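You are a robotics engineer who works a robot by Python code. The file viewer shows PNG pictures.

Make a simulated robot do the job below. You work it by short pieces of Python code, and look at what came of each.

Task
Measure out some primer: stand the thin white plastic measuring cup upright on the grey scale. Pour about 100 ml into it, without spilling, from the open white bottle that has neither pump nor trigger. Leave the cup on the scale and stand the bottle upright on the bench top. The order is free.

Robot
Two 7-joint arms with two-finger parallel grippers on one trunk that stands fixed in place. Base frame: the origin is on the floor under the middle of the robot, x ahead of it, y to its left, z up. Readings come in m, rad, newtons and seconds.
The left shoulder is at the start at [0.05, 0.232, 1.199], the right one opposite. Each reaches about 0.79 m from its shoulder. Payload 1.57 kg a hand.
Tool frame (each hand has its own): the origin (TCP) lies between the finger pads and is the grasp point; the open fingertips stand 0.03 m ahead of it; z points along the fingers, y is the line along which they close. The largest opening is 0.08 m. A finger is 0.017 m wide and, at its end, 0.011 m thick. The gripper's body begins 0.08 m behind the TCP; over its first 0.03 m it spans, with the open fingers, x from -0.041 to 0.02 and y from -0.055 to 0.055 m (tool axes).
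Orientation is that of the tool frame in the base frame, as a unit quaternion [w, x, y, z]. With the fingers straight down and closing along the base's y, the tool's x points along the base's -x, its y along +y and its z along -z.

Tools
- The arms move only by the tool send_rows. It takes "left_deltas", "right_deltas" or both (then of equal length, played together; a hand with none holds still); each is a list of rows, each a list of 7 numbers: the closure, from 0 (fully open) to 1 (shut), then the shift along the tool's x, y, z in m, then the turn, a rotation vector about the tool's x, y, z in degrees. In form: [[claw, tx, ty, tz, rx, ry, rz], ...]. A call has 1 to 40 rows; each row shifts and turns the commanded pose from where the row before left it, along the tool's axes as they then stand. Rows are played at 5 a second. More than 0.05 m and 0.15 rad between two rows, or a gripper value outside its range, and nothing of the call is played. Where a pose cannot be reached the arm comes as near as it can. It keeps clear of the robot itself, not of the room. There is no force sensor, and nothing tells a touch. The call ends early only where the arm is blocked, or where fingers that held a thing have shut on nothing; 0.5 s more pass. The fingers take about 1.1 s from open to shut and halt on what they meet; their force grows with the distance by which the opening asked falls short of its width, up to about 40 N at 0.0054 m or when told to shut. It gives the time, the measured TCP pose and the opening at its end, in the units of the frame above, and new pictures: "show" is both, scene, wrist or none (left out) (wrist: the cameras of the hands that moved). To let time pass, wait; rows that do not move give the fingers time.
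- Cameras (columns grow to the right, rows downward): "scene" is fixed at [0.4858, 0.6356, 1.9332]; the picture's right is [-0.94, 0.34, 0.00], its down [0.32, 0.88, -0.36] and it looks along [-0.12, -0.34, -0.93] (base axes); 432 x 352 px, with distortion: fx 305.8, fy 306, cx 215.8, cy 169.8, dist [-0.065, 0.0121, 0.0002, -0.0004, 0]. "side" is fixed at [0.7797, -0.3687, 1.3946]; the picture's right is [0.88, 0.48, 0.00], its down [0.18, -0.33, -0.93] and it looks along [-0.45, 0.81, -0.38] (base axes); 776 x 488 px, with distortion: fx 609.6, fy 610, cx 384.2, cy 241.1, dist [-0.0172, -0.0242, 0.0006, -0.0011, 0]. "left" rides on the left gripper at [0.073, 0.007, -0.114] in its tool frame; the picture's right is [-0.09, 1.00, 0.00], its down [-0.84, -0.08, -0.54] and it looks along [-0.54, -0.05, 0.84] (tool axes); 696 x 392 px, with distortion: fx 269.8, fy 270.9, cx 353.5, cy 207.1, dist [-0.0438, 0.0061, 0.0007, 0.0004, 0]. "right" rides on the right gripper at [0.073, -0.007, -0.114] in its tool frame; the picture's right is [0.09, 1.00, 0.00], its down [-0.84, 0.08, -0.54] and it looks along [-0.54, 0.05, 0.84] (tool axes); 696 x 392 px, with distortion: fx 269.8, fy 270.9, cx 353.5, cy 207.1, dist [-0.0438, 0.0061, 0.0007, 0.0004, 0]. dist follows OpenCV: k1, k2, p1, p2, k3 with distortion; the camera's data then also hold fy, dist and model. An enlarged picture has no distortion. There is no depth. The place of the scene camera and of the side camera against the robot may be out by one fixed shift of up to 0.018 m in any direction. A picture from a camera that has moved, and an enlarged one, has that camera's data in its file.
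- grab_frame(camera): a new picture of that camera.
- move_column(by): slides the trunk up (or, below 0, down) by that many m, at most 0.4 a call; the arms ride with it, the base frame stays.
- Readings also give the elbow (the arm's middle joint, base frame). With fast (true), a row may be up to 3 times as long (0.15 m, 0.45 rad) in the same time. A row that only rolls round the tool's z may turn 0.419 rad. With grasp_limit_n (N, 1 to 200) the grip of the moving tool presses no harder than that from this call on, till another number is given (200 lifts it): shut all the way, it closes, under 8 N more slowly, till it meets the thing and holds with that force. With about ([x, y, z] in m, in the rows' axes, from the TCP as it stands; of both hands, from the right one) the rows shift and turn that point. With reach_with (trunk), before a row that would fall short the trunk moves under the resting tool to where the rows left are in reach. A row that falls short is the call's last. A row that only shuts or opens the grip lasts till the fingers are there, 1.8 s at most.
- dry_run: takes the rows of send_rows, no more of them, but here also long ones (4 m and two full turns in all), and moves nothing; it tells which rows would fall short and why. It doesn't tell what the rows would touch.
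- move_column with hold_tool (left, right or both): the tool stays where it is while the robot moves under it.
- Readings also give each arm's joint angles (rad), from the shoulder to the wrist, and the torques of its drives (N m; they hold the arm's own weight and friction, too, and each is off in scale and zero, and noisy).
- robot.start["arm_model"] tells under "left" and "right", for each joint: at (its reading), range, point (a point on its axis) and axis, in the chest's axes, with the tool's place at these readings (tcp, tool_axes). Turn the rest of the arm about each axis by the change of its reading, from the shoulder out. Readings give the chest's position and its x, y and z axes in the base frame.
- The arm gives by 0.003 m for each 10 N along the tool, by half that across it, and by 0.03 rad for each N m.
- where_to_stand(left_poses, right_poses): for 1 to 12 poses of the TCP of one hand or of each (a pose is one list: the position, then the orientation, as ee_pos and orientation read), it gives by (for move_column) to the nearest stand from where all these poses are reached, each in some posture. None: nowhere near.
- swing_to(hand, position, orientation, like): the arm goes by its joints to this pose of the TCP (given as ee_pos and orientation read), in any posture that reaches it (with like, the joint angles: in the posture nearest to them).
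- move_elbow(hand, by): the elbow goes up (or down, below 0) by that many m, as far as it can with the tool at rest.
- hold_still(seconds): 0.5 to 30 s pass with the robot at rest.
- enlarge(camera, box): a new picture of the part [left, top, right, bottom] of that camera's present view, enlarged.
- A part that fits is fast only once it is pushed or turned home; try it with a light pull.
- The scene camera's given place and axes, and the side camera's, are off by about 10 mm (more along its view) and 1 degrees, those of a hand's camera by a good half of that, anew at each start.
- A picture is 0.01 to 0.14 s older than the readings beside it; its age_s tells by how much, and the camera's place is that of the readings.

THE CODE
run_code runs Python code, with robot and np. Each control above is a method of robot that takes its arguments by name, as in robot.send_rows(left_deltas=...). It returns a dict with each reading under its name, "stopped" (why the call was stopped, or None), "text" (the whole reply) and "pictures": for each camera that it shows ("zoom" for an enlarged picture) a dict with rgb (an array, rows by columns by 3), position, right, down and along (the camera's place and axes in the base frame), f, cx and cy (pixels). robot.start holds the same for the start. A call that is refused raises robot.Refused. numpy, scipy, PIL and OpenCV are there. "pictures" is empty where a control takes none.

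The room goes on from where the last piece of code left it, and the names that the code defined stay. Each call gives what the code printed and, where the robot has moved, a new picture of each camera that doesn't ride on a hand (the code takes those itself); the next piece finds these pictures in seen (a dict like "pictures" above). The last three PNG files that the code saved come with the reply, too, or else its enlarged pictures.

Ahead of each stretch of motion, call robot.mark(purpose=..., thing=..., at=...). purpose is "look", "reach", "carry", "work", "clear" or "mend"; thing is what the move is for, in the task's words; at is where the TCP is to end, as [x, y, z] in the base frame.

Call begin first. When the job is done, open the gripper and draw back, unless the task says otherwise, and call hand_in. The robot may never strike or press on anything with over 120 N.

Request:
begin()

```text
The code runs in /workdir/runs/start0.
clock: 0.0
left_ee_pos: [0.2408, 0.251, 1.2745]
left_orientation: [-0.001, 0.0, 1.0, 0.0]
left_finger_gap: 0.0799
left_joint angles: [0.117, 2.314, 0.679, 2.012, -0.532, 1.782, -2.344]
left_joint torques: [3.29, 3.98, 2.09, -4.33, 0.0, 0.07, -0.06]
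left_elbow: [0.0402, 0.4388, 1.4082]
right_ee_pos: [0.2817, 0.0344, 1.3216]
right_orientation: [0.0, 0.0, 1.0, 0.001]
right_finger_gap: 0.0799
right_joint angles: [2.405, 0.045, -1.389, 1.3, 2.368, -1.922, 1.485]
right_joint torques: [7.76, 3.75, 3.07, -3.28, 0.02, 0.01, -0.05]
right_elbow: [0.2458, -0.2262, 1.417]
trunk travel left (down, up): [-0.368, 0.075]
chest position: [-0.0009, -0.0002, 1.1989]
chest axes: [[1.0, 0.0, 0.0], [0.0, 1.0, 0.0], [0.0, 0.0, 1.0]]
at 0 s; pictures: scene, side
```

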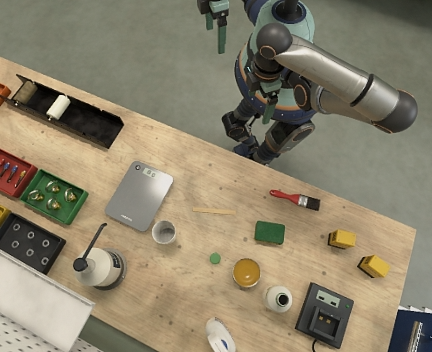

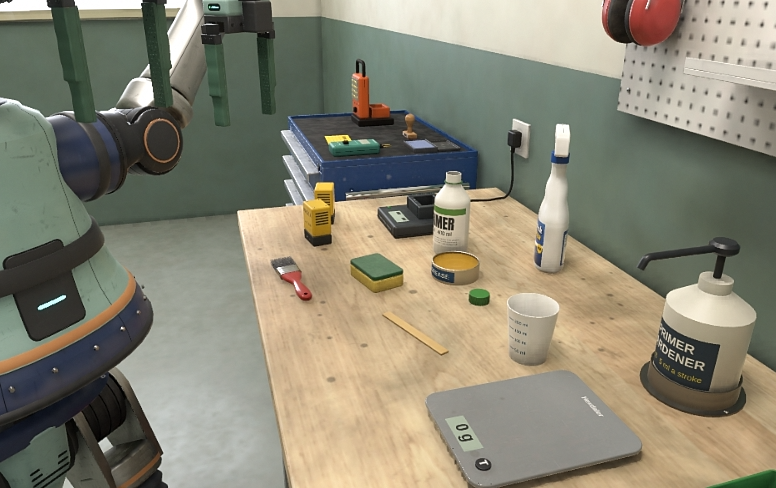

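```python
import pprint
s=robot.start
print(s.keys())
pprint.pprint(s['arm_model'])
for k,p in s['pictures'].items():
    print(k,{a:b for a,b in p.items() if a!='rgb'})
z1=robot.enlarge(camera='side',box=[400,150,600,320])
z2=robot.enlarge(camera='side',box=[480,280,590,380])
z3=robot.enlarge(camera='side',box=[410,350,660,488])
print({a:b for a,b in z1['pictures']['zoom'].items() if a!='rgb'}, z1['pictures']['zoom']['rgb'].shape)
```

```text
dict_keys(['stopped', 'text', 'clock', 'left_ee_pos', 'left_orientation', 'left_finger_gap', 'left_joint angles', 'left_joint torques', 'left_elbow', 'right_ee_pos', 'right_orientation', 'right_finger_gap', 'right_joint angles', 'right_joint torques', 'right_elbow', 'trunk travel left (down, up)', 'chest position', 'chest axes', 'pictures', 'arm_model'])
{'left': {'at': [0.11729,
                 2.31361,
                 0.67911,
                 2.01254,
                 -0.53198,
                 1.78233,
                 -2.3445],
          'axis': [[0.0, -1.0, 0.0],
                   [0.9931, 0.0, 0.117],
                   [0.0791, -0.7365, -0.6718],
                   [0.6908, 0.5263, -0.4957],
                   [-0.6835, 0.6989, -0.2105],
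                   [0.7149, 0.6992, 0.0001],
                   [-0.0004, 0.0002, 1.0]],
          'point': [[0.05, 0.1677, 0.0],
                    [0.05, 0.2321, 0.0],
                    [0.043, 0.2972, 0.0594],
                    [0.0411, 0.4405, 0.2088],
                    [0.1081, 0.3864, 0.2449],
                    [0.2406, 0.251, 0.2857],
                    [0.2406, 0.251, 0.2307]],
          'range': [[-1.15192, 2.96706],
                    [-0.40143, 2.56563],
                    [-2.56563, 2.56563],
                    [0.03491, 2.51327],
                    [-2.86234, 2.86234],
                    [-2.00713, 2.00713],
                    [-3.00197, 3.00197]],
          'slides': [False, False, False, False, False, False, False],
          'tcp': [0.2407, 0.2509, 0.0757],
          'tool_axes': [[-1.0, -0.0006, -0.0004],
                        [-0.0006, 1.0, -0.0002],
                        [0.0004, -0.0002, -1.0]]},
 'right': {'at': [2.40471,
                  0.04468,
                  -1.38998,
                  1.30044,
                  2.36876,
                  -1.92196,
                  1.48545],
           'axis': [[0.0, -1.0, 0.0],
                    [0.7405, 0.0, -0.672],
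                    [0.6714, -0.0447, 0.7398],
                    [-0.7339, -0.1796, 0.6551],
                    [0.0794, 0.9351, 0.3454],
                    [0.9964, -0.0847, 0.0001],
                    [0.0002, 0.0014, -1.0]],
           'point': [[0.05, -0.1677, 0.0],
                     [0.05, -0.2321, 0.0],
                     [0.1093, -0.236, 0.0654],
                     [0.2456, -0.2256, 0.2209],
                     [0.2664, -0.1464, 0.2659],
                     [0.2818, 0.0348, 0.3328],
                     [0.2818, 0.0349, 0.2778]],
           'range': [[-1.15192, 2.96706],
                     [-0.40143, 2.56563],
                     [-2.56563, 2.56563],
                     [0.03491, 2.51327],
                     [-2.86234, 2.86234],
                     [-2.00713, 2.00713],
                     [-3.00197, 3.00197]],
           'slides': [False, False, False, False, False, False, False],
           'tcp': [0.2818, 0.0351, 0.1228],
           'tool_axes': [[-1.0, -0.0006, -0.0002],
                         [-0.0006, 1.0, 0.0014],
                         [0.0002, 0.0014, -1.0]]}}
scene {'position': array([0.4858, 0.6356, 1.9332]), 'right': array([-0.9403,  0.3404,  0.    ]), 'down': array([ 0.3172,  0.8763, -0.3627]), 'along': array([-0.1235, -0.3411, -0.9319]), 'f': 305.8, 'cx': 215.8, 'cy': 169.8, 'fy': 306.0, 'dist': array([-0.065 ,  0.0121,  0.0002, -0.0004,  0.    ]), 'model': 'radial', 'age_s': 0.097}
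right {'position': array([0.2085, 0.0287, 1.4374]), 'right': array([-9.350e-02,  9.956e-01, -9.000e-04]), 'down': array([0.8365, 0.079 , 0.5422]), 'along': array([ 0.54  ,  0.05  , -0.8402]), 'f': 269.8, 'cx': 353.5, 'cy': 207.1, 'fy': 270.9, 'dist': array([-0.0438,  0.0061,  0.0007,  0.0004,  0.    ]), 'model': 'radial', 'age_s': 0.042}
left {'position': array([0.1685, 0.2566, 1.3892]), 'right': array([ 9.120e-02,  9.958e-01, -4.000e-04]), 'down': array([ 0.8367, -0.0764,  0.5423]), 'along': array([ 0.54  , -0.0498, -0.8402]), 'f': 269.8, 'cx': 353.5, 'cy': 207.1, 'fy': 270.9, 'dist': array([-0.0438,  0.0061,  0.0007,  0.0004,  0.    ]), 'model': 'radial', 'age_s': 0.018}
side {'position': array([ 0.7797, -0.3687,  1.3946]), 'right': array([0.8757, 0.4828, 0.    ]), 'down': array([ 0.1835, -0.3328, -0.925 ]), 'along': array([-0.4465,  0.81  , -0.3801]), 'f': 609.6, 'cx': 384.2, 'cy': 241.1, 'fy': 610.0, 'dist': array([-0.0172, -0.0242,  0.0006, -0.0011,  0.    ]), 'model': 'radial', 'age_s': 0.095}
{'position': array([ 0.7797, -0.3687,  1.3946]), 'right': array([0.8757, 0.4828, 0.    ]), 'down': array([ 0.1835, -0.3328, -0.925 ]), 'along': array([-0.4465,  0.81  , -0.3801]), 'f': 1742.3, 'cx': 55.5, 'cy': 261.4, 'age_s': 0.095} (487, 776, 3)
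at 0 s; pictures: 002_zoom.png, 003_zoom.png, 004_zoom.png
```

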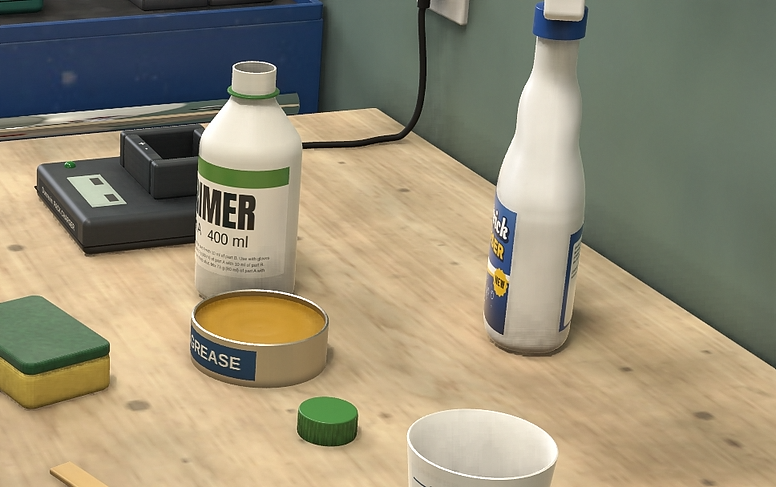

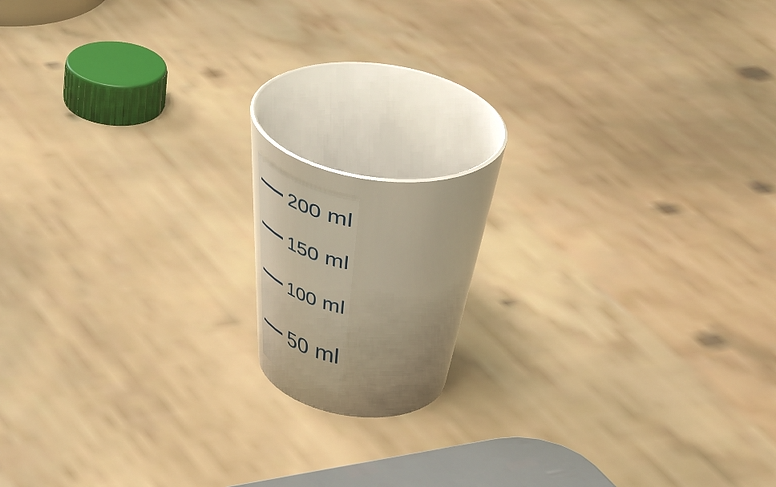

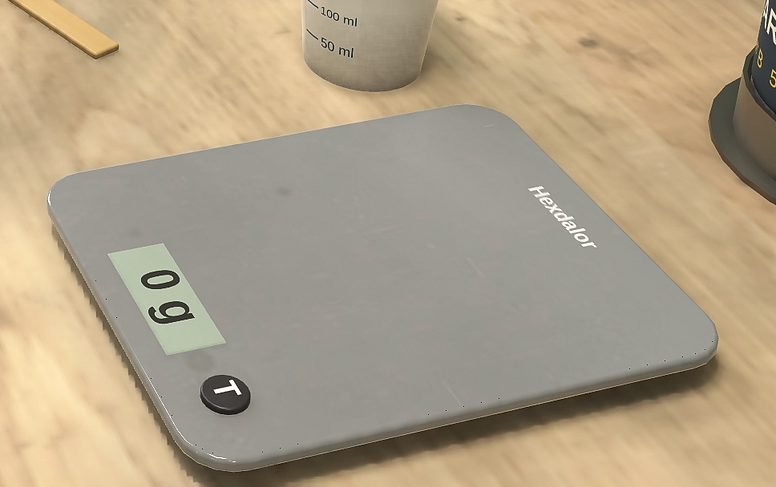

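```python
from PIL import Image
import cv2
def save(p,name,scale=1):
    im=Image.fromarray(p['rgb'] if isinstance(p,dict) else p)
    if scale!=1: im=im.resize((int(im.width*scale),int(im.height*scale)),Image.LANCZOS)
    im.save(name)
z4=robot.enlarge(camera='side',box=[425,215,480,260])
save(z4['pictures']['zoom'],'lab.png')
save(s['pictures']['left'],'l.png',1.5)
save(s['pictures']['right'],'r.png',1.5)
```

```text
at 0 s; pictures: lab.png, l.png, r.png
```

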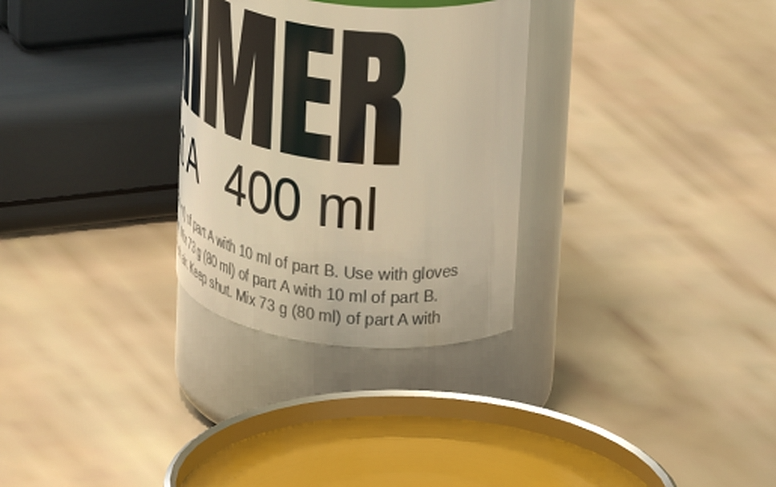

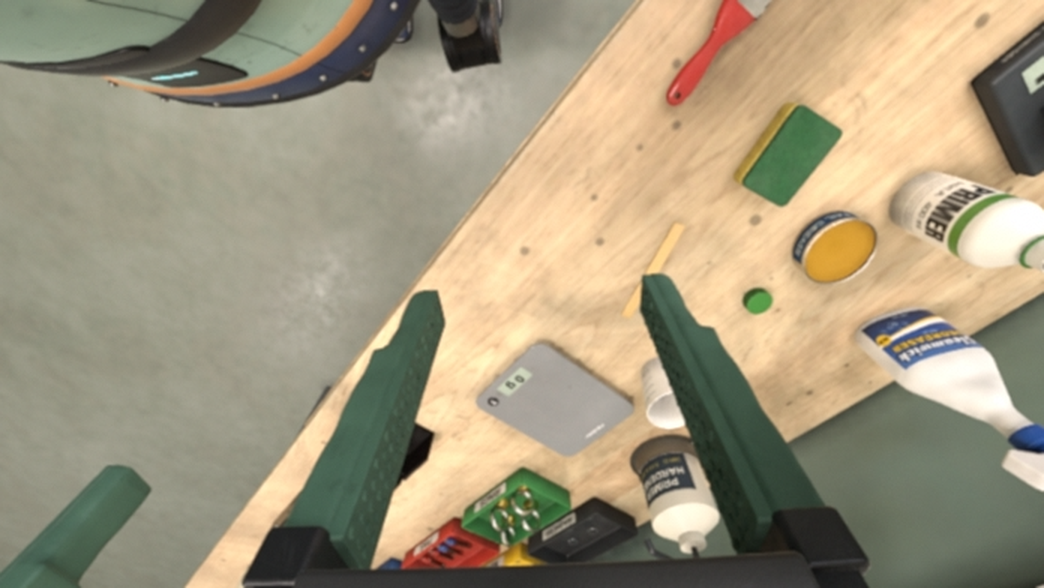

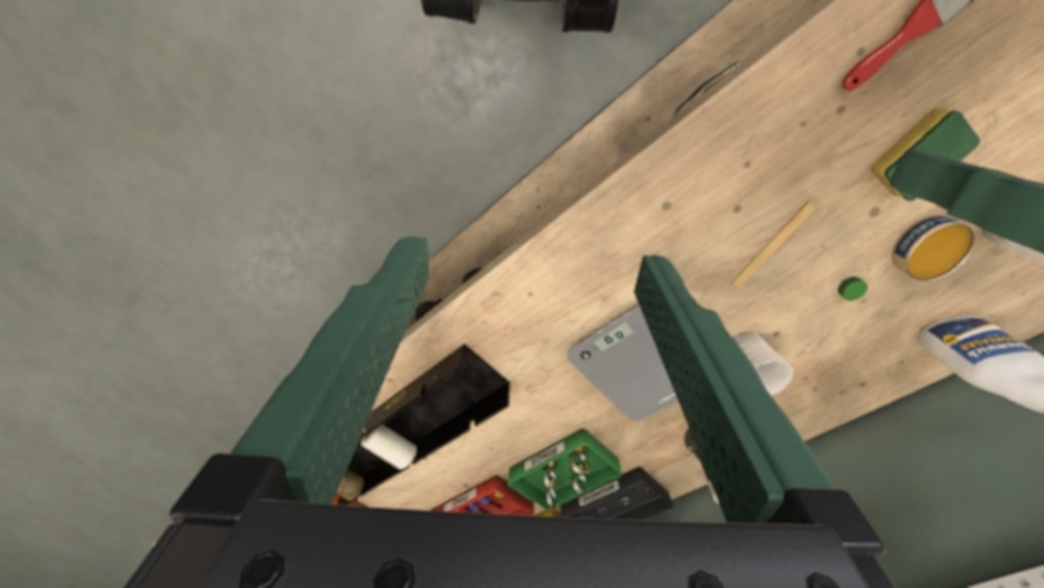

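```python
Z={}
Z['sc1']=robot.enlarge(camera='scene',box=[90,150,230,290])['pictures']['zoom']
Z['sc2']=robot.enlarge(camera='scene',box=[190,210,340,352])['pictures']['zoom']
Z['sc3']=robot.enlarge(camera='scene',box=[0,0,432,352])['pictures']['zoom']
for k in Z: 
    save(Z[k],k+'.png'); print(Z[k]['rgb'].shape)
```

```text
(349, 432, 3)
(349, 432, 3)
(349, 432, 3)
at 0 s; pictures: sc1.png, sc2.png, sc3.png
```

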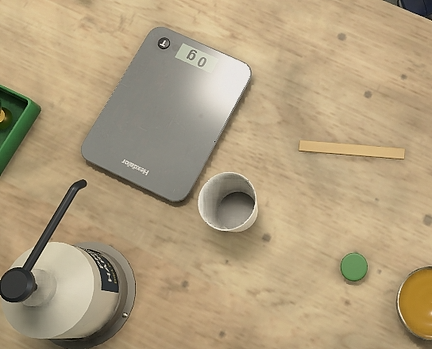

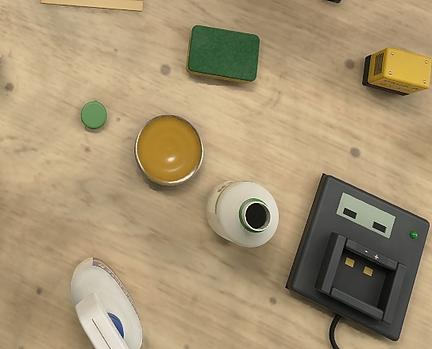

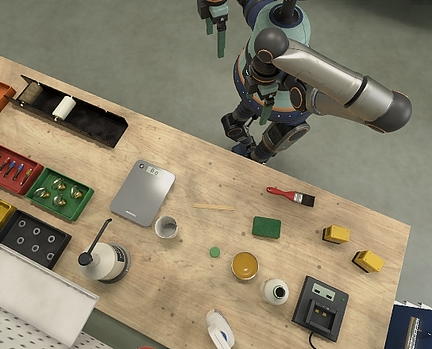

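```python
Z['l1']=robot.enlarge(camera='left',box=[480,60,696,250])['pictures']['zoom']
Z['l2']=robot.enlarge(camera='left',box=[300,190,500,320])['pictures']['zoom']
Z['r1']=robot.enlarge(camera='right',box=[370,130,600,290])['pictures']['zoom']
for k in ['l1','l2','r1']: 
    save(Z[k],k+'.png'); print(Z[k]['rgb'].shape)
```

```text
(390, 696, 3)
(390, 696, 3)
(390, 696, 3)
at 0 s; pictures: l1.png, l2.png, r1.png
```

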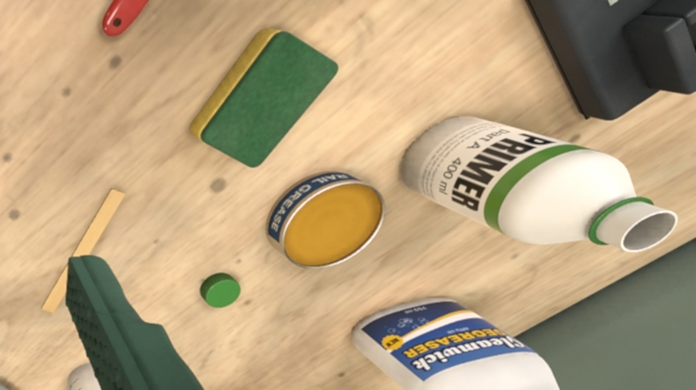

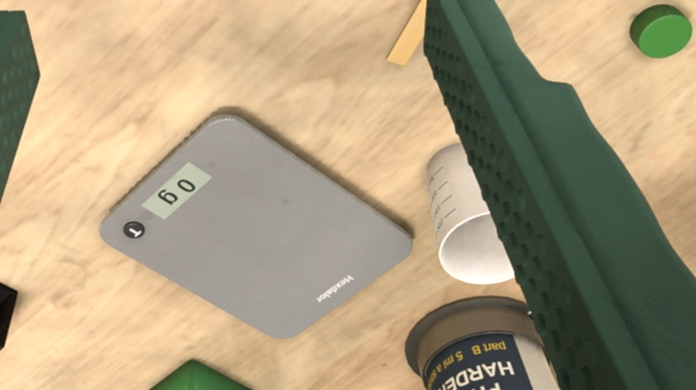

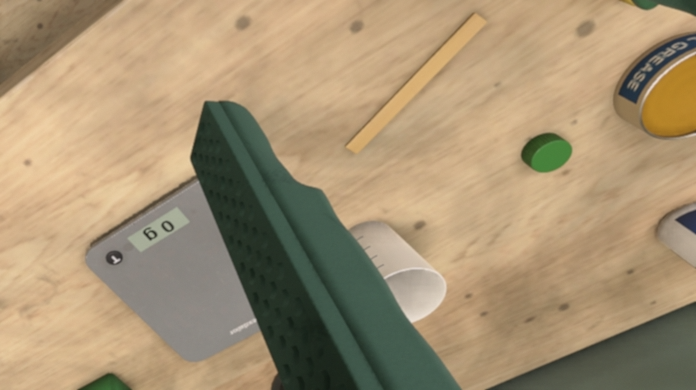

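```python
from scipy.spatial.transform import Rotation as Rot
from scipy.optimize import least_squares
Z['s1']=z1['pictures']['zoom'];Z['s2']=z2['pictures']['zoom'];Z['s3']=z3['pictures']['zoom']
Z['s4']=robot.enlarge(camera='side',box=[230,170,500,400])['pictures']['zoom']
Z['sc4']=robot.enlarge(camera='scene',box=[170,140,330,280])['pictures']['zoom']
Z['l3']=robot.enlarge(camera='left',box=[320,0,600,200])['pictures']['zoom']
save(Z['s4'],'s4.png'); save(Z['sc4'],'sc4.png',2); save(Z['l3'],'l3.png')
```

```text
at 0 s; pictures: s4.png, sc4.png, l3.png
```

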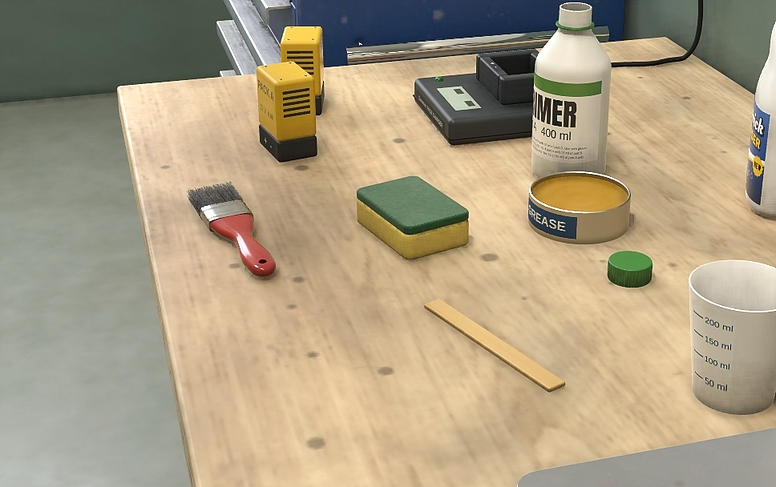

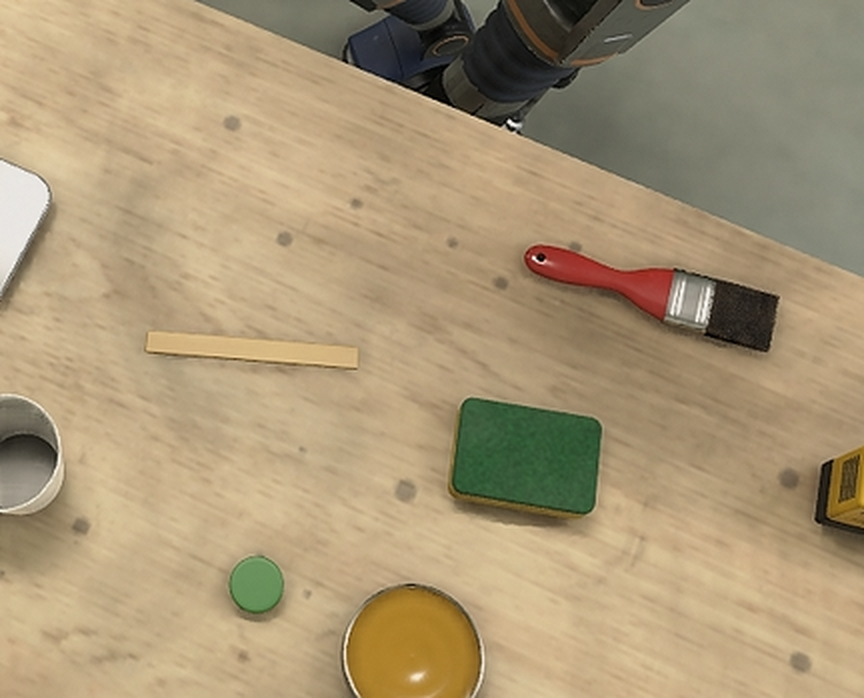

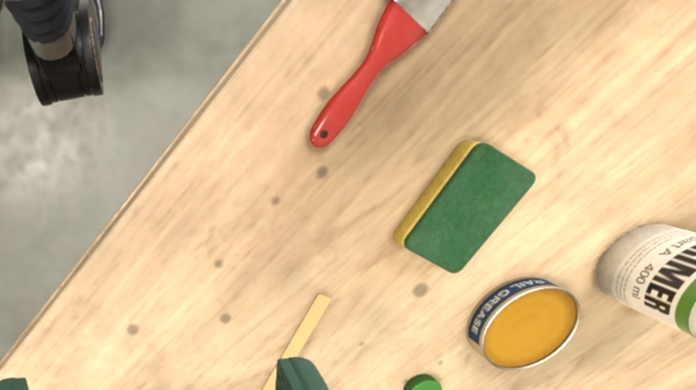

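```python
def camof(k): return {'sc':'scene'}.get(k[:2]) or {'s':'side','l':'left','r':'right'}[k[0]]
h=lambda x,y:((x-0.5)/2,(y-0.5)/2)
obs={
'T':{'s3':(225,390),'sc1':(164,43),'l2':(134,230),'r1':(114,258)},
'd1':{'s3':(168,355),'sc1':(182,42),'l2':(141,205),'r1':(127,238)},
'd2':{'s3':(226,344),'sc1':(175,57),'l2':(164,220),'r1':(140,252)},
'd3':{'s3':(108,253),'sc1':(216,58),'l2':(189,161),'r1':(176,207)},
'd4':{'s3':(163,243),'sc1':(208,73),'l2':(212,177),'r1':(190,221)},
'cap':{'s2':(116,64),'sc1':(355,267),'l1':(222,293),'r1':(548,155)},
'mouth':{'s1':(254,67),'sc2':(257,216),'l1':(649,231)},
'tin':{'s1':(260,318),'sc2':(169,149),'l1':(333,224)},
'k1':{'s4':(316,443),'sc4':h(232,123),'l3':(133,329.5),'r1':(243,23)},
'k2':{'s4':(385,371),'sc4':h(285,239),'l3':(225,318),'r1':(356,26)},
'k3':{'s4':(312,354.5),'sc4':h(356,203),'l3':(218.5,263.5)},
'k4':{'s4':(298,279.5),'sc4':h(501,283),'l3':(322,172.5)},
'k5':{'s4':(488,257),'sc4':h(405,490),'l3':(420.5,290),'r1':(586,28)},
'k6':{'s4':(291,306.5),'sc4':h(452,243),'l3':(275.5,201)},
'hole':{'s4':(262,261.5),'sc4':h(541,258),'l3':(324,134)},
'st1':{'s4':(557,386),'sc4':h(147,342),'l2':(395,63),'r1':(350,151)},
'st2':{'s4':(433,302),'sc4':h(358,358),'l3':(324,295),'r1':(481,16)},
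'cuprim':{'s2':(379,122),'sc1':(227.5,201.5)},
}
cams=['scene','side','left','right']
corr={c:np.zeros(6) for c in cams}
def camRt(p,c=None):
    R=np.array([p['right'],p['down'],p['along']],float).T; t=np.array(p['position'],float)
    if c is not None:
        t=t+R@c[:3]; R=R@Rot.from_rotvec(c[3:]).as_matrix()
    return R,t
def proj(p,X,c=None):
    R,t=camRt(p,c); Y=(np.asarray(X,float)-t)@R
    x=Y[...,0]/Y[...,2]; y=Y[...,1]/Y[...,2]
    if 'dist' in p:
        k1,k2,p1,p2,k3=p['dist']; r2=x*x+y*y; d=1+k1*r2+k2*r2*r2+k3*r2**3
        x,y=x*d+2*p1*x*y+p2*(r2+2*x*x), y*d+p1*(r2+2*y*y)+2*p2*x*y
    return np.stack([p['f']*x+p['cx'],p.get('fy',p['f'])*y+p['cy']],-1)
def ray(p,uv,c=None):
    R,t=camRt(p,c)
    if 'dist' in p:
        K=np.array([[p['f'],0,p['cx']],[0,p['fy'],p['cy']],[0,0,1]])
        x,y=cv2.undistortPoints(np.array([[uv]],float),K,np.array(p['dist']))[0,0]
    else: x=(uv[0]-p['cx'])/p['f']; y=(uv[1]-p['cy'])/p['f']
    d=R@np.array([x,y,1]); return t,d/np.linalg.norm(d)
def tri(rays):
    A=np.zeros((3,3));b=np.zeros(3)
    for t,d in rays:
        M=np.eye(3)-np.outer(d,d);A+=M;b+=M@t
    return np.linalg.solve(A,b)
def onz(p,uv,z,c=None):
    t,d=ray(p,uv,c); return t+d*(z-t[2])/d[2]
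names=list(obs)
X0=np.array([tri([ray(Z[k],uv) for k,uv in obs[n].items()]) for n in names])
def res(v):
    C={c:v[6*i:6*i+6] for i,c in enumerate(cams)}; zb=v[24]; X=v[25:].reshape(-1,3); r=[]
    for n,x in zip(names,X):
        for k,uv in obs[n].items():
            r+=list((proj(Z[k],x,C[camof(k)])-uv)/1.0)
        if n[0]=='k': r.append((x[2]-zb)/0.0002)
    for c in cams:
        sc=1 if c in('scene','side') else 0.55
        r+=list(C[c][:3]/(0.007*sc)); r+=list(C[c][3:]/(0.011*sc))
    return np.array(r)
sol=least_squares(res,np.r_[np.zeros(24),0.9,X0.ravel()])
v=sol.x
np.set_printoptions(precision=4,suppress=True,linewidth=150)
for i,c in enumerate(cams): corr[c]=v[6*i:6*i+6]; print(c,corr[c])
print('bench',v[24],'rms',np.sqrt(np.mean(sol.fun**2)))
P=dict(zip(names,v[25:].reshape(-1,3)))
cov=np.linalg.inv(sol.jac.T@sol.jac); sd=np.sqrt(np.diag(cov))
for i,n in enumerate(names): print(n,P[n],X0[i],sd[25+3*i:28+3*i])
```

```text
scene [-0.0078 -0.0021 -0.0013 -0.0007 -0.0073  0.01  ]
side [ 0.0102 -0.0067  0.0058  0.0017 -0.0018  0.0035]
left [-0.0012 -0.0075 -0.0062  0.0025 -0.0047 -0.0089]
right [-0.0026  0.0033  0.0057 -0.0052 -0.0042  0.0106]
bench 0.903770805827319 rms 0.6263620156379782
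T [0.6253 0.1519 0.9232] [0.6202 0.1551 0.9185] [0.0038 0.0032 0.0048]
d1 [0.6001 0.1607 0.9214] [0.5948 0.1635 0.9173] [0.0037 0.0032 0.0048]
d2 [0.6167 0.177  0.9211] [0.6114 0.1807 0.9169] [0.0037 0.0032 0.0048]
d3 [0.558  0.2029 0.9216] [0.5532 0.2054 0.9176] [0.0035 0.0031 0.0048]
d4 [0.5746 0.2196 0.9213] [0.5699 0.2227 0.9172] [0.0036 0.0032 0.0048]
cap [0.474  0.5421 0.9175] [0.4671 0.5452 0.9152] [0.0036 0.0042 0.0049]
mouth [0.3452 0.7193 1.0701] [0.3417 0.7187 1.0709] [0.0035 0.005  0.0042]
tin [0.3958 0.6211 0.9309] [0.3919 0.6213 0.9306] [0.0035 0.0046 0.005 ]
k1 [0.3772 0.2258 0.9038] [0.3717 0.2279 0.8992] [0.0032 0.003  0.005 ]
k2 [0.3719 0.323  0.9037] [0.3661 0.3257 0.8996] [0.0032 0.0032 0.005 ]
k3 [0.3139 0.3164 0.9038] [0.3101 0.3174 0.8998] [0.0032 0.0032 0.005 ]
k4 [0.2392 0.4083 0.9038] [0.2355 0.4097 0.8997] [0.0033 0.0036 0.005 ]
k5 [0.3572 0.5192 0.9038] [0.3511 0.5215 0.9018] [0.0034 0.0041 0.005 ]
k6 [0.2599 0.3684 0.9038] [0.2563 0.3697 0.8995] [0.0032 0.0034 0.005 ]
hole [0.2076 0.4034 0.9147] [0.2039 0.405  0.9099] [0.0033 0.0036 0.0051]
st1 [0.4896 0.3603 0.906 ] [0.4835 0.3635 0.903 ] [0.0034 0.0034 0.005 ]
st2 [0.3548 0.4238 0.9056] [0.3486 0.4261 0.9027] [0.0033 0.0036 0.005 ]
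cuprim [0.5981 0.4191 0.9845] [0.587  0.4249 0.9699] [0.0037 0.0038 0.0045]
at 0 s; pictures: none, as the robot has not moved
```

```python
zb=v[24]
Z['sb']=robot.enlarge(camera='side',box=[400,165,505,260])['pictures']['zoom']
Z['scb']=robot.enlarge(camera='scene',box=[245,270,315,327])['pictures']['zoom']
Z['scc']=robot.enlarge(camera='scene',box=[130,205,200,262])['pictures']['zoom']
save(Z['sb'],'sb.png',1.5); save(Z['scb'],'scb.png',2); save(Z['scc'],'scc.png',2)
```

```text
at 0 s; pictures: sb.png, scb.png, scc.png
```

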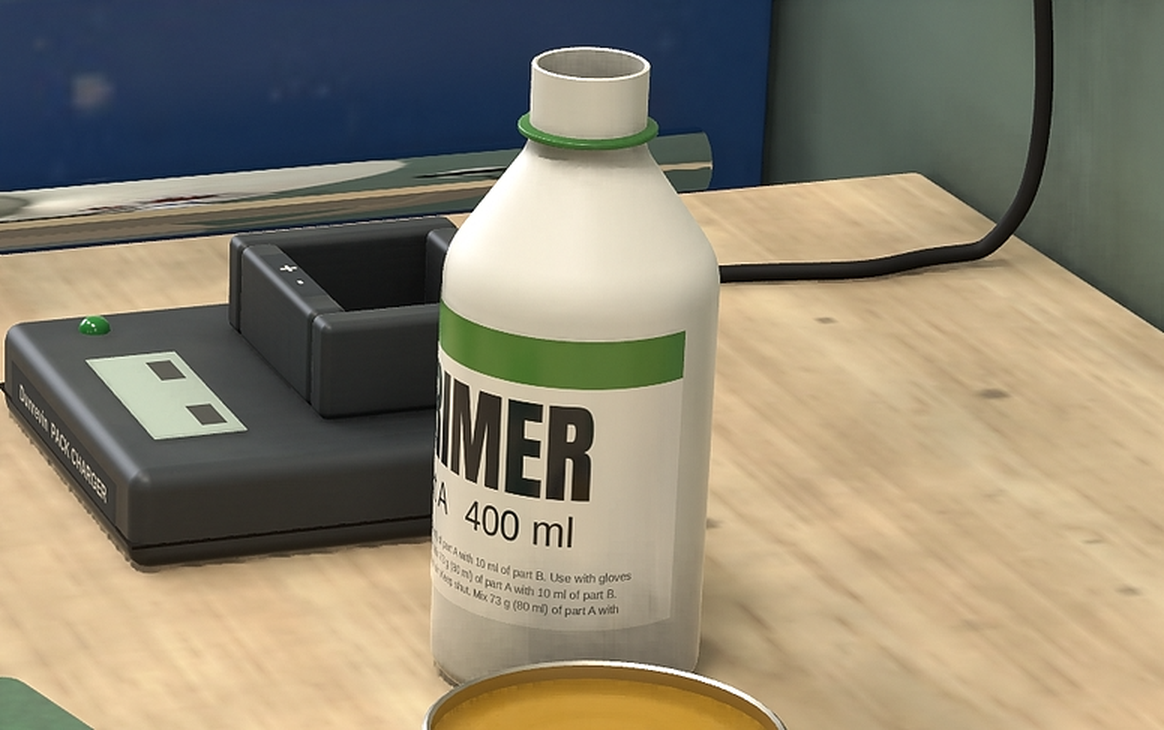

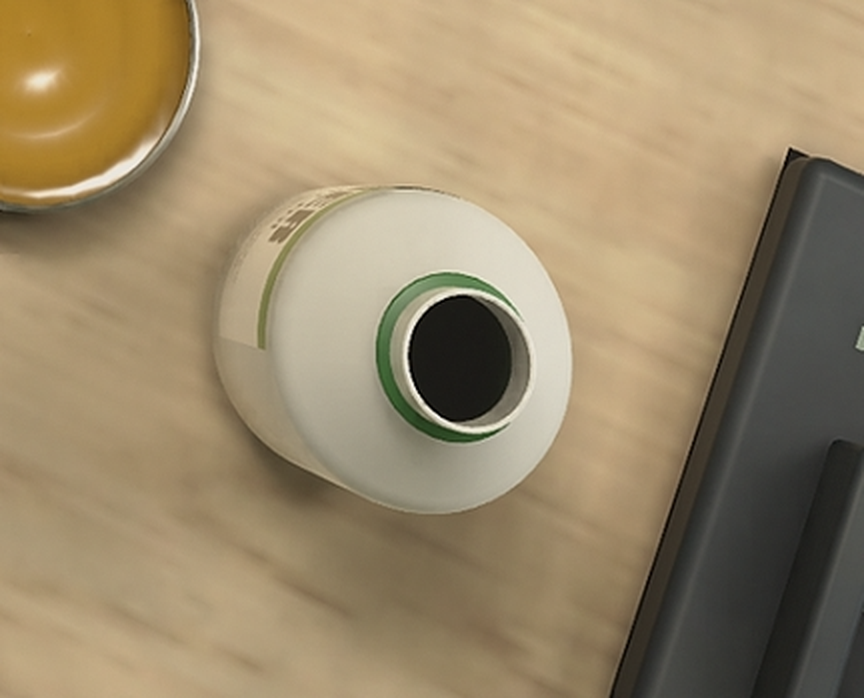

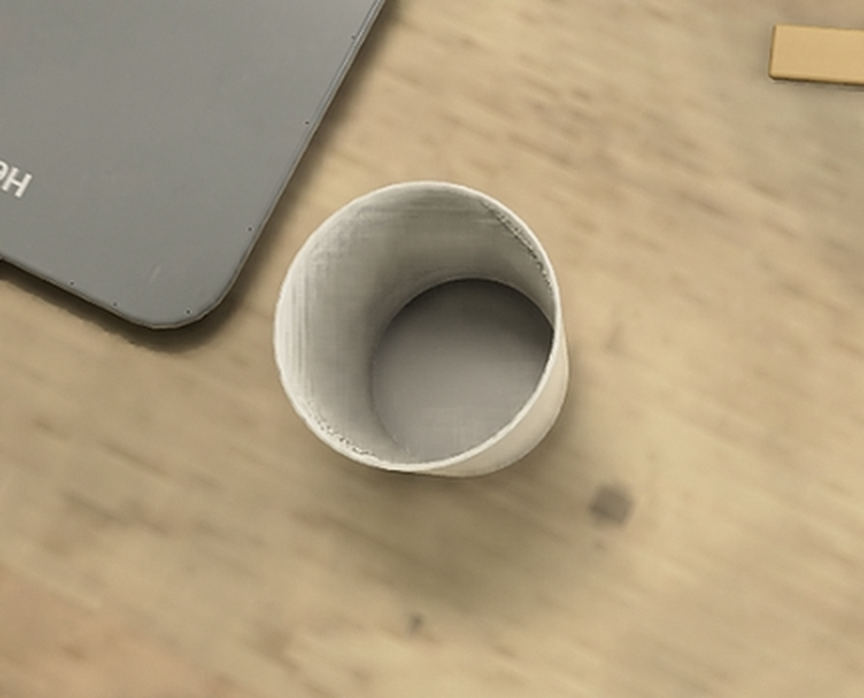

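```python
def prof(p,uv,axis,c):
    t,d=ray(p,uv,c); s_=np.dot(axis[:2]-t[:2],d[:2])/np.dot(d[:2],d[:2]); q=t+s_*d
    return np.array([np.linalg.norm(q[:2]-axis[:2]), q[2]-zb])
g=lambda x,y:((x-0.25)/1.5,(y-0.25)/1.5)
cs=corr['side'];cc=corr['scene']
mouth=tri([ray(Z['sb'],g(591,63),cs),ray(Z['scb'],h(469,360),cc)])
print('mouth',mouth)
for uv in [(531,63),(651,65),(518,126),(659,130),(527,145),(648,150),(460,228),(700,230),(443,270),(719,275),(436,400),(714,400),(430,640),(699,650)]:
    print(uv,prof(Z['sb'],g(*uv),mouth,cs))
cup=tri([ray(Z['s2'],(379,122),cs),ray(Z['scc'],h(419,326),cc)])
print('cup',cup)
for uv in [(251,108),(507,137),(260,360),(445,385)]:
    print(uv,prof(Z['s2'],uv,cup,cs))
print('cup rim r',[np.linalg.norm(onz(Z['scc'],h(*uv),cup[2],cc)-cup) for uv in [(274,330),(563,320),(430,181),(410,471)]])
print('cup base front',onz(Z['s2'],(362,417),zb,cs))
print('scale',[onz(Z['sc1'],uv,0.921,cc) for uv in [(153,23),(254,66),(183,205),(77,157)]])
sp=s['pictures']['scene']; sd_=s['pictures']['side']
print('pump top',tri([ray(sp,(80,264),cc),ray(sd_,(724,243),cs)]),'nozzle',tri([ray(sp,(105,224),cc),ray(sd_,(643,260),cs)]))
print('trigger top',tri([ray(sp,(215,330),cc),ray(sd_,(562,127),cs)]),'base',onz(sd_,(549,266),zb,cs))
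print('charger',[onz(sp,uv,zb+0.03,cc) for uv in [(311,283),(354,301),(340,349),(296,328)]])
print('batt',tri([ray(sp,(345,238),cc),ray(sd_,(317,203),cs)]),tri([ray(sp,(378,266),cc),ray(sd_,(325,185),cs)]))
print('sponge',onz(sp,(270,232),zb+0.03,cc),'brush',onz(sp,(318,205),zb,cc))
print('bench edge',[onz(sp,uv,zb,cc) for uv in [(0,57),(230,151),(416,229),(392,340)]])
print('back edge',[onz(sd_,uv,zb,cs) for uv in [(497,188),(660,295)]])
```

```text
mouth [0.3448 0.7197 1.0696]
(531, 63) [0.015  0.1654]
(651, 65) [0.0154 0.1657]
(518, 126) [0.0178 0.1486]
(659, 130) [0.0181 0.1487]
(527, 145) [0.0153 0.1436]
(648, 150) [0.0156 0.1432]
(460, 228) [0.0318 0.1209]
(700, 230) [0.0298 0.1224]
(443, 270) [0.0358 0.1095]
(719, 275) [0.0352 0.1105]
(436, 400) [0.0367 0.0735]
(714, 400) [0.0356 0.0763]
(430, 640) [0.0365 0.0051]
(699, 650) [0.0351 0.0054]
cup [0.5978 0.4187 0.9845]
(251, 108) [0.0365 0.0812]
(507, 137) [0.0366 0.0817]
(260, 360) [ 0.0277 -0.005 ]
(445, 385) [ 0.0273 -0.0047]
cup rim r [np.float64(0.036846923592904875), np.float64(0.037321640522195956), np.float64(0.03777370928038444), np.float64(0.036220334134005994)]
cup base front [0.6092 0.3886 0.9038]
scale [array([0.6318, 0.1148, 0.921 ]), array([0.5122, 0.2316, 0.921 ]), array([0.6617, 0.3882, 0.921 ]), array([0.7816, 0.2735, 0.921 ])]
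pump top [0.8179 0.4525 1.1111] nozzle [0.7333 0.3688 1.103 ]
trigger top [0.5394 0.7144 1.1802] base [0.5432 0.742  0.9038]
charger [array([0.2213, 0.7198, 0.9338]), array([0.1202, 0.8155, 0.9338]), array([0.2217, 0.9179, 0.9338]), array([0.3189, 0.8192, 0.9338])]
batt [0.0781 0.6337 0.9901] [0.0241 0.7441 0.9916]
sponge [0.2772 0.5292 0.9338] brush [0.0762 0.4997 0.9038]
bench edge [array([ 1.0787, -0.5923,  0.9038]), array([0.2886, 0.2003, 0.9038]), array([-0.2054,  0.6977,  0.9038]), array([0.0521, 0.9644, 0.9038])]
back edge [array([0.2846, 1.1816, 0.9038]), array([0.7486, 0.7132, 0.9038])]
at 0 s; pictures: none, as the robot has not moved
```

```python
AM=s['arm_model']['left']
ax=np.array(AM['axis']);ax/=np.linalg.norm(ax,axis=1)[:,None];pt=np.array(AM['point']);q0=np.array(AM['at']);rng=np.array(AM['range'])
def fk(q,chest=np.array(s['chest position'])):
    R=np.eye(3);t=np.zeros(3);pts=[];axs=[]
    for i in range(7):
        pts.append(R@pt[i]+t+chest);axs.append(R@ax[i])
        Ri=Rot.from_rotvec(ax[i]*(q[i]-q0[i])).as_matrix()
        t=t+R@(pt[i]-Ri@pt[i]);R=R@Ri
    return R@np.array(AM['tcp'])+t+chest,R@np.array(AM['tool_axes']).T,np.array(pts),np.array(axs)
def ik(q,p,R):
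    q=q.copy()
    for it in range(30):
        p1,R1,pts,axs=fk(q)
        e=np.r_[p-p1,0.3*Rot.from_matrix(R@R1.T).as_rotvec()]
        if np.linalg.norm(e)<1e-5:break
        J=np.r_[np.cross(axs,p1-pts).T,0.3*axs.T]
        q+=J.T@np.linalg.solve(J@J.T+1e-4*np.eye(6),e); q=np.clip(q,rng[:,0],rng[:,1])
    return q,np.linalg.norm(e)
def Rside(yaw,pitch):
    y,p_=np.radians([yaw,pitch])
    z=np.array([np.cos(y)*np.cos(p_),np.sin(y)*np.cos(p_),-np.sin(p_)])
    x=np.array([np.cos(y)*np.sin(p_),np.sin(y)*np.sin(p_),np.cos(p_)])
    return np.array([x,np.cross(z,x),z]).T
def q2R(q): return Rot.from_quat([q[1],q[2],q[3],q[0]]).as_matrix()
def R2q(R): x=Rot.from_matrix(R).as_quat(); return [x[3],x[0],x[1],x[2]]
def pose(r): return np.array(r['left_ee_pos']),q2R(r['left_orientation'])
def torows(p,R,path,claw):
    rows=[]
    for i,(p1,R1) in enumerate(path):
        c=claw[i] if hasattr(claw,'__len__') else claw
        rows.append([float(c)]+[float(a) for a in R.T@(p1-p)]+[float(a) for a in np.degrees(Rot.from_matrix(R.T@R1).as_rotvec())]); p,R=p1,R1
    return rows
def chk(rows):
    a=np.array(rows); return len(a),np.linalg.norm(a[:,1:4],axis=1).max(),np.radians(np.linalg.norm(a[:,4:],axis=1).max())
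def ease(n,a=0.25):
    t=(np.arange(n)+0.5)/n; w=np.minimum(1,np.minimum(t,1-t)/a); w=np.sin(w*np.pi/2); return np.cumsum(w)/w.sum()
Rz=lambda d:Rot.from_euler('z',d,degrees=True).as_matrix()
def sim(q,path,every=5):
    for i,(p,R) in enumerate(path):
        q,e=ik(q,p,R)
        if i%every==every-1 or i==len(path)-1: 
            f=fk(q);print(i,np.round(q,2),round(e,4),'elb',np.round(f[2][3],2),'wr',np.round(f[2][5],2))
    return q
pc,Rc=pose(s)
yawc,pitc=25,45
Rg=Rside(yawc,pitc); pg=np.r_[cup[:2],zb+0.047]; ppre=pg-0.10*Rg[:,2]
path1=[(pc+(ppre-pc)*u, Rside(yawc*u,90+(pitc-90)*u)@Rz(180*(1-u))) for u in ease(30,0.18)]
print(chk(torows(pc,Rc,path1,0)))
q=sim(q0,path1)
print(robot.dry_run(left_deltas=torows(pc,Rc,path1,0))['text'])
def lin(p0,p1,a0,a1,n): return [(p0+(p1-p0)*u,Rside(*(np.array(a0)+(np.array(a1)-np.array(a0))*u))) for u in ease(n)]
pl=np.array([0.655,0.26,0.921+0.047])
print('grasp');q=sim(q,lin(ppre,pg,(25,45),(25,45),5))
print('place');q=sim(q,lin(pg,pl,(25,45),(15,45),5))
pb=np.r_[mouth[:2],zb+0.07]; Rb=Rside(70,15)
print('back');q=sim(q,lin(pl,pl-0.1*Rside(15,45)[:,2],(15,45),(15,45),5))
print('bottle');q=sim(q,lin(pl-0.1*Rside(15,45)[:,2],pb-0.1*Rb[:,2],(15,45),(70,15),15))
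q=sim(q,lin(pb-0.1*Rb[:,2],pb,(70,15),(70,15),5))
pp=np.array([0.60,0.35,1.05])
print('carry');q=sim(q,lin(pb,pp,(70,15),(30,15),10))
def Rpour(yaw,pitch,th):
    a=np.array([np.cos(np.radians(yaw)),np.sin(np.radians(yaw)),0]); return Rot.from_rotvec(a*np.radians(th)).as_matrix()@Rside(yaw,pitch)
print('pour');q=sim(q,[(pp,Rpour(30,15,t)) for t in np.arange(5,106,5)],3)
```

```text
(30, np.float64(0.015743739211833307), np.float64(0.14027054838577055))
4 [ 0.15  2.32  0.52  2.07 -0.65  1.61 -2.02] 0.0 elb [0.03 0.44 1.41] wr [0.26 0.27 1.45]
9 [ 0.16  2.39  0.27  2.15 -0.83  1.27 -1.44] 0.0 elb [0.03 0.43 1.42] wr [0.28 0.29 1.4 ]
14 [ 0.04  2.54  0.06  2.18 -0.97  0.86 -0.78] 0.0 elb [0.06 0.4  1.44] wr [0.31 0.3  1.34]
19 [-0.19  2.57  0.01  2.14 -1.37  0.59  0.2 ] 0.0 elb [0.12 0.39 1.44] wr [0.34 0.31 1.28]
24 [-0.48  2.51  0.08  2.04 -1.96  0.58  1.35] 0.0 elb [0.18 0.4  1.4 ] wr [0.38 0.32 1.21]
29 [-0.71  2.39  0.24  1.93 -2.23  0.72  1.86] 0.0 elb [0.21 0.43 1.35] wr [0.4  0.33 1.17]
every row is in reach
grasp
4 [-1.07  2.47  0.33  1.54 -2.27  0.54  1.88] 0.0 elb [0.26 0.41 1.3 ] wr [0.46 0.36 1.1 ]
place
4 [-1.15  2.57  0.72  1.42 -2.13  0.72  1.65] 0.0829 elb [0.29 0.38 1.29] wr [0.51 0.26 1.16]
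back
4 [-1.03  2.53  0.79  1.78 -2.11  0.95  1.67] 0.0 elb [0.27 0.39 1.32] wr [0.44 0.2  1.19]
bottle
4 [-0.93  2.21  0.6   2.13 -2.48  1.23  2.01] 0.0 elb [0.21 0.46 1.3 ] wr [0.36 0.27 1.15]
9 [-0.62  1.58  0.2   2.27 -2.86  1.54  1.91] 0.0448 elb [0.07 0.53 1.19] wr [0.28 0.36 1.1 ]
14 [-1.15  1.3   0.75  2.17 -2.86  1.54  1.92] 0.1216 elb [-0.01  0.52  1.16] wr [0.25 0.43 1.07]
4 [-1.15  1.44  0.65  1.74 -2.86  1.23  2.03] 0.1089 elb [0.03 0.53 1.17] wr [0.28 0.52 1.04]
carry
4 [-0.87  2.27  0.04  1.97 -2.86  1.32  2.56] 0.0023 elb [0.21 0.46 1.31] wr [0.34 0.38 1.07]
9 [-1.05  2.57  0.48  1.82 -2.75  1.24  2.36] 0.0 elb [0.28 0.38 1.31] wr [0.42 0.25 1.1 ]
pour
2 [-1.11  2.57  0.55  1.79 -2.7   1.32  2.05] 0.0001 elb [0.28 0.38 1.3 ] wr [0.43 0.24 1.1 ]
5 [-1.15  2.57  0.62  1.75 -2.69  1.41  1.76] 0.0076 elb [0.29 0.38 1.29] wr [0.44 0.23 1.1 ]
8 [-1.15  2.57  0.63  1.72 -2.67  1.48  1.51] 0.0364 elb [0.29 0.38 1.29] wr [0.45 0.23 1.11]
11 [-1.15  2.57  0.64  1.69 -2.68  1.55  1.28] 0.0635 elb [0.29 0.38 1.29] wr [0.45 0.23 1.11]
14 [-1.15  2.57  0.63  1.67 -2.7   1.62  1.06] 0.0882 elb [0.29 0.38 1.29] wr [0.46 0.24 1.11]
17 [-1.15  2.57  0.61  1.65 -2.74  1.68  0.84] 0.1094 elb [0.29 0.38 1.29] wr [0.46 0.24 1.11]
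20 [-1.15  2.57  0.59  1.64 -2.79  1.73  0.63] 0.1266 elb [0.29 0.38 1.29] wr [0.46 0.25 1.1 ]
at 0 s; pictures: scene, side
```

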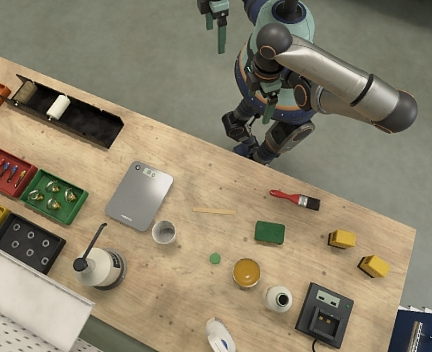

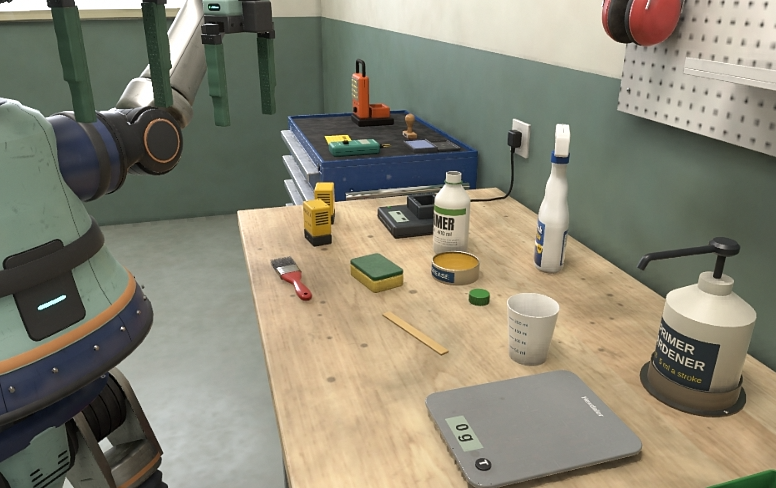

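```python
key=[path1[i] for i in (7,14,21,29)]+[(pg,Rg),(pl,Rside(15,45)),(pl-0.1*Rside(15,45)[:,2],Rside(15,45)),(pb-0.1*Rb[:,2],Rb),(pb,Rb),(pb+[0,0,0.1],Rb),(pp,Rside(30,15)),(pp,Rpour(30,15,50)),(pp,Rpour(30,15,100))]
d=robot.dry_run(left_deltas=torows(pc,Rc,key,0)); print({k:v_ for k,v_ in d.items() if k!='pictures'})
rs=np.random.RandomState(0)
def allsol(p,R,n=150):
    out=[]
    for i in range(n):
        q,e=ik(rs.uniform(rng[:,0],rng[:,1]),p,R)
        if e<1e-4: out.append(np.r_[q,fk(q)[2][3]])
    out=np.array(out); out=out[np.argsort(out[:,9])]
    keep=[]
    for o in out:
        if all(np.abs(o[:7]-k[:7]).max()>0.3 for k in keep): keep.append(o)
    return np.round(np.array(keep),2)
for nm,(p,R) in {'cup':(pg,Rg),'place':(pl,Rside(15,45)),'bottle':(pb,Rb),'pour0':(pp,Rpour(30,15,0)),'pour90':(pp,Rpour(30,15,90))}.items():
    print(nm);print(allsol(p,R))
```

```text
{'stopped': None, 'text': 'left hand would fall short: row 6, 12, 13 (row 6: joint 1, 2 at its end (1 is at the shoulder); short by 0.073 m and 0.07 rad; another posture of the arm reaches the last pose; with reach_with the robot looks for a place from which the rows are in reach)', 'left hand would fall short': 'row 6, 12, 13 (row 6: joint 1, 2 at its end (1 is at the shoulder); short by 0.073 m and 0.07 rad; another posture of the arm reaches the last pose; with reach_with the robot looks for a place from which the rows are in reach)'}
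cup
[[ 0.57  0.17  0.23  1.54 -0.1  -1.35 -3.    0.22  0.29  0.97]
 [ 0.66 -0.08  0.51  1.54 -0.31 -1.3   3.    0.24  0.22  0.98]
 [ 0.68 -0.1   0.55  1.54  2.81  1.29 -0.17  0.25  0.21  0.98]
 [ 0.56  0.56 -0.18  1.54  0.22 -1.33 -2.59  0.2   0.38  1.  ]
 [ 0.85 -0.3   0.86  1.54 -0.51 -1.18  2.72  0.27  0.16  1.02]
 [ 0.66  0.79 -0.51  1.54  0.4  -1.25 -2.34  0.19  0.43  1.04]
 [ 0.72  0.85 -0.63  1.54 -2.69  1.22  0.87  0.2   0.45  1.06]
 [ 0.88  0.95 -0.91  1.54  0.55 -1.15 -2.13  0.2   0.46  1.09]
 [ 0.96  0.98 -1.03  1.54 -2.56  1.12  1.06  0.2   0.47  1.11]
 [ 1.51  1.03 -1.82  1.54 -2.4   0.93  1.34  0.22  0.47  1.18]
 [ 1.52  1.03 -1.83  1.54  0.74 -0.93 -1.79  0.22  0.47  1.19]
 [ 1.84  0.93 -2.32  1.54  0.83 -0.78 -1.59  0.23  0.46  1.24]
 [ 1.81 -0.31  2.27  1.54 -0.87 -0.51  1.73  0.33  0.16  1.26]
 [ 1.98  0.82 -2.57  1.54 -2.28  0.67  1.69  0.25  0.44  1.27]
 [-1.15  2.33  0.55  1.54  0.86 -0.66 -1.43  0.25  0.44  1.27]
 [-1.11  2.38  0.46  1.54 -2.27  0.61  1.77  0.25  0.43  1.28]
 [ 1.91 -0.22  2.43  1.54  2.32  0.41 -1.61  0.33  0.18  1.28]]
place
[[ 0.71 -0.01 -0.02  1.39 -0.21 -1.34 -2.89  0.26  0.23  0.99]
 [ 0.72 -0.15  0.15  1.39  2.8   1.31  0.11  0.26  0.19  0.99]
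 [ 0.82  0.36 -0.53  1.39  0.18 -1.35 -2.48  0.26  0.33  1.02]
 [ 0.91  0.48 -0.74  1.39 -2.82  1.31  0.81  0.27  0.36  1.05]
 [ 1.12  0.61 -1.12  1.39 -2.62  1.22  1.03  0.28  0.39  1.1 ]
 [ 1.27  0.65 -1.37  1.39  0.63 -1.15 -1.99  0.29  0.4   1.13]
 [ 1.36  0.66 -1.51  1.39 -2.45  1.1   1.22  0.29  0.4   1.15]
 [ 1.54  0.65 -1.8   1.39  0.8  -1.   -1.8   0.3   0.39  1.19]
 [ 1.68  0.61 -2.03  1.39 -2.26  0.91  1.44  0.3   0.39  1.22]
 [ 1.81  0.54 -2.26  1.39  0.97 -0.8  -1.59  0.31  0.37  1.25]
 [ 1.87  0.49 -2.38  1.39 -2.13  0.74  1.61  0.31  0.36  1.26]
 [ 1.95  0.4  -2.56  1.39  1.08 -0.63 -1.44  0.31  0.34  1.29]]
bottle
[[ 0.19  0.24  0.9   1.71 -0.43 -0.76 -2.74  0.11  0.32  0.92]
 [ 0.16  0.26  0.88  1.71  2.71  0.78  0.44  0.11  0.32  0.92]
 [-0.01  0.42  0.72  1.71 -0.43 -0.88 -2.4   0.06  0.37  0.94]
 [-0.06  0.48  0.68  1.71  2.72  0.91  0.82  0.05  0.38  0.94]
 [ 0.5   0.06  1.18  1.71 -0.32 -0.62  3.    0.2   0.27  0.95]
 [ 0.55  0.04  1.22  1.71  2.85  0.61 -0.23  0.21  0.26  0.95]
 [ 2.96  2.52 -2.56  1.71 -0.39 -0.98 -2.11  0.02  0.41  0.97]
 [ 0.77 -0.02  1.43  1.71 -0.14 -0.56  2.49  0.26  0.25  0.99]
 [-0.33  0.8   0.49  1.71  2.81  1.06  1.27  0.    0.45  1.01]
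 [-0.35  0.84  0.47  1.71 -0.32 -1.07 -1.83 -0.    0.46  1.01]
 [ 1.03 -0.02  1.67  1.71  0.07 -0.55  1.98  0.3   0.24  1.05]
 [-0.68  1.21  0.38  1.71 -0.16 -1.17 -1.37  0.    0.51  1.11]
 [ 1.34  0.05  1.95  1.71 -2.85  0.61 -1.76  0.33  0.27  1.12]
 [ 1.46  0.11  2.07  1.71  0.36 -0.66  1.15  0.34  0.28  1.16]
 [ 1.5   0.13  2.1   1.71 -2.76  0.67 -2.06  0.34  0.29  1.17]
 [ 1.8   1.68 -2.36  1.71 -0.03 -1.2  -1.07  0.03  0.53  1.18]
 [ 1.    1.65 -1.64  1.71  0.01 -1.2  -0.98  0.05  0.53  1.2 ]
 [ 0.7   1.65 -1.36  1.71  0.02 -1.2  -0.95  0.05  0.53  1.2 ]
 [ 1.64  0.23  2.23  1.71  0.42 -0.74  0.84  0.33  0.31  1.21]
 [ 0.27  1.66 -0.97  1.71  0.03 -1.2  -0.91  0.06  0.53  1.21]
 [-0.35  1.77 -0.48  1.71  0.1  -1.19 -0.76  0.08  0.52  1.24]
 [ 1.99  0.57  2.52  1.71 -2.73  0.94 -2.89  0.28  0.4   1.28]
 [ 2.02  0.6   2.54  1.71  0.4  -0.96  0.2   0.27  0.41  1.29]
 [-1.09  2.5  -0.57  1.71 -2.75  0.98 -3.    0.26  0.42  1.29]
 [-0.86  2.21 -0.43  1.71  0.29 -1.09 -0.24  0.19  0.47  1.29]]
pour0
[[ 0.44 -0.02  0.07  1.82  2.59  1.03  0.39  0.19  0.23  0.94]
 [ 0.45 -0.13  0.16  1.82 -0.57 -0.96 -2.87  0.19  0.2   0.94]
 [ 0.44  0.24 -0.14  1.82 -0.47 -1.15 -2.5   0.19  0.3   0.95]
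 [ 0.46  0.31 -0.2   1.82  2.7   1.19  0.72  0.19  0.32  0.95]
 [ 0.5  -0.33  0.34  1.82  2.55  0.85  0.05  0.2   0.14  0.96]
 [ 0.55  0.55 -0.44  1.82 -0.33 -1.29 -2.17  0.2   0.38  0.99]
 [ 0.73  0.76 -0.77  1.82 -0.2  -1.36 -1.9   0.21  0.43  1.04]
 [ 1.18  0.93 -1.39  1.82 -0.   -1.39 -1.55  0.23  0.46  1.13]
 [ 1.73  0.86 -2.11  1.82  0.2  -1.36 -1.18  0.25  0.44  1.22]
 [ 1.94  0.74 -2.41  1.82  0.3  -1.31 -0.99  0.27  0.42  1.27]
 [ 2.02  0.67 -2.54  1.82 -2.8   1.28  2.25  0.27  0.41  1.29]
 [-1.12  2.48  0.6   1.82  0.35 -1.28 -0.89  0.27  0.4   1.29]]
pour90
[[ 0.43 -0.01 -0.09  1.61  1.96  0.97 -0.58  0.19  0.23  0.94]
 [ 0.43  0.02 -0.12  1.61 -1.17 -1.    2.58  0.19  0.24  0.94]
 [ 0.47 -0.38  0.29  1.61 -1.45 -0.6   2.43  0.19  0.13  0.96]
 [ 0.47 -0.4   0.32  1.61  1.67  0.58 -0.72  0.19  0.12  0.96]
 [ 0.54  0.35 -0.49  1.61 -0.91 -1.31  2.78  0.21  0.32  0.97]
 [ 0.55  0.37 -0.51  1.61  2.25  1.32 -0.35  0.21  0.33  0.97]
 [ 0.71  0.56 -0.83  1.61 -0.69 -1.5   2.96  0.23  0.38  1.01]
 [ 1.1   0.71 -1.41  1.61  2.8   1.68  0.14  0.26  0.41  1.09]
 [ 1.5   0.67 -1.98  1.61  0.   -1.73 -2.69  0.29  0.4   1.17]
 [ 1.72  0.56 -2.32  1.61  0.24 -1.71 -2.47  0.31  0.38  1.22]
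 [ 1.75  0.53 -2.37  1.61 -2.86  1.7   0.71  0.31  0.37  1.23]]
at 0 s; pictures: scene, side
```

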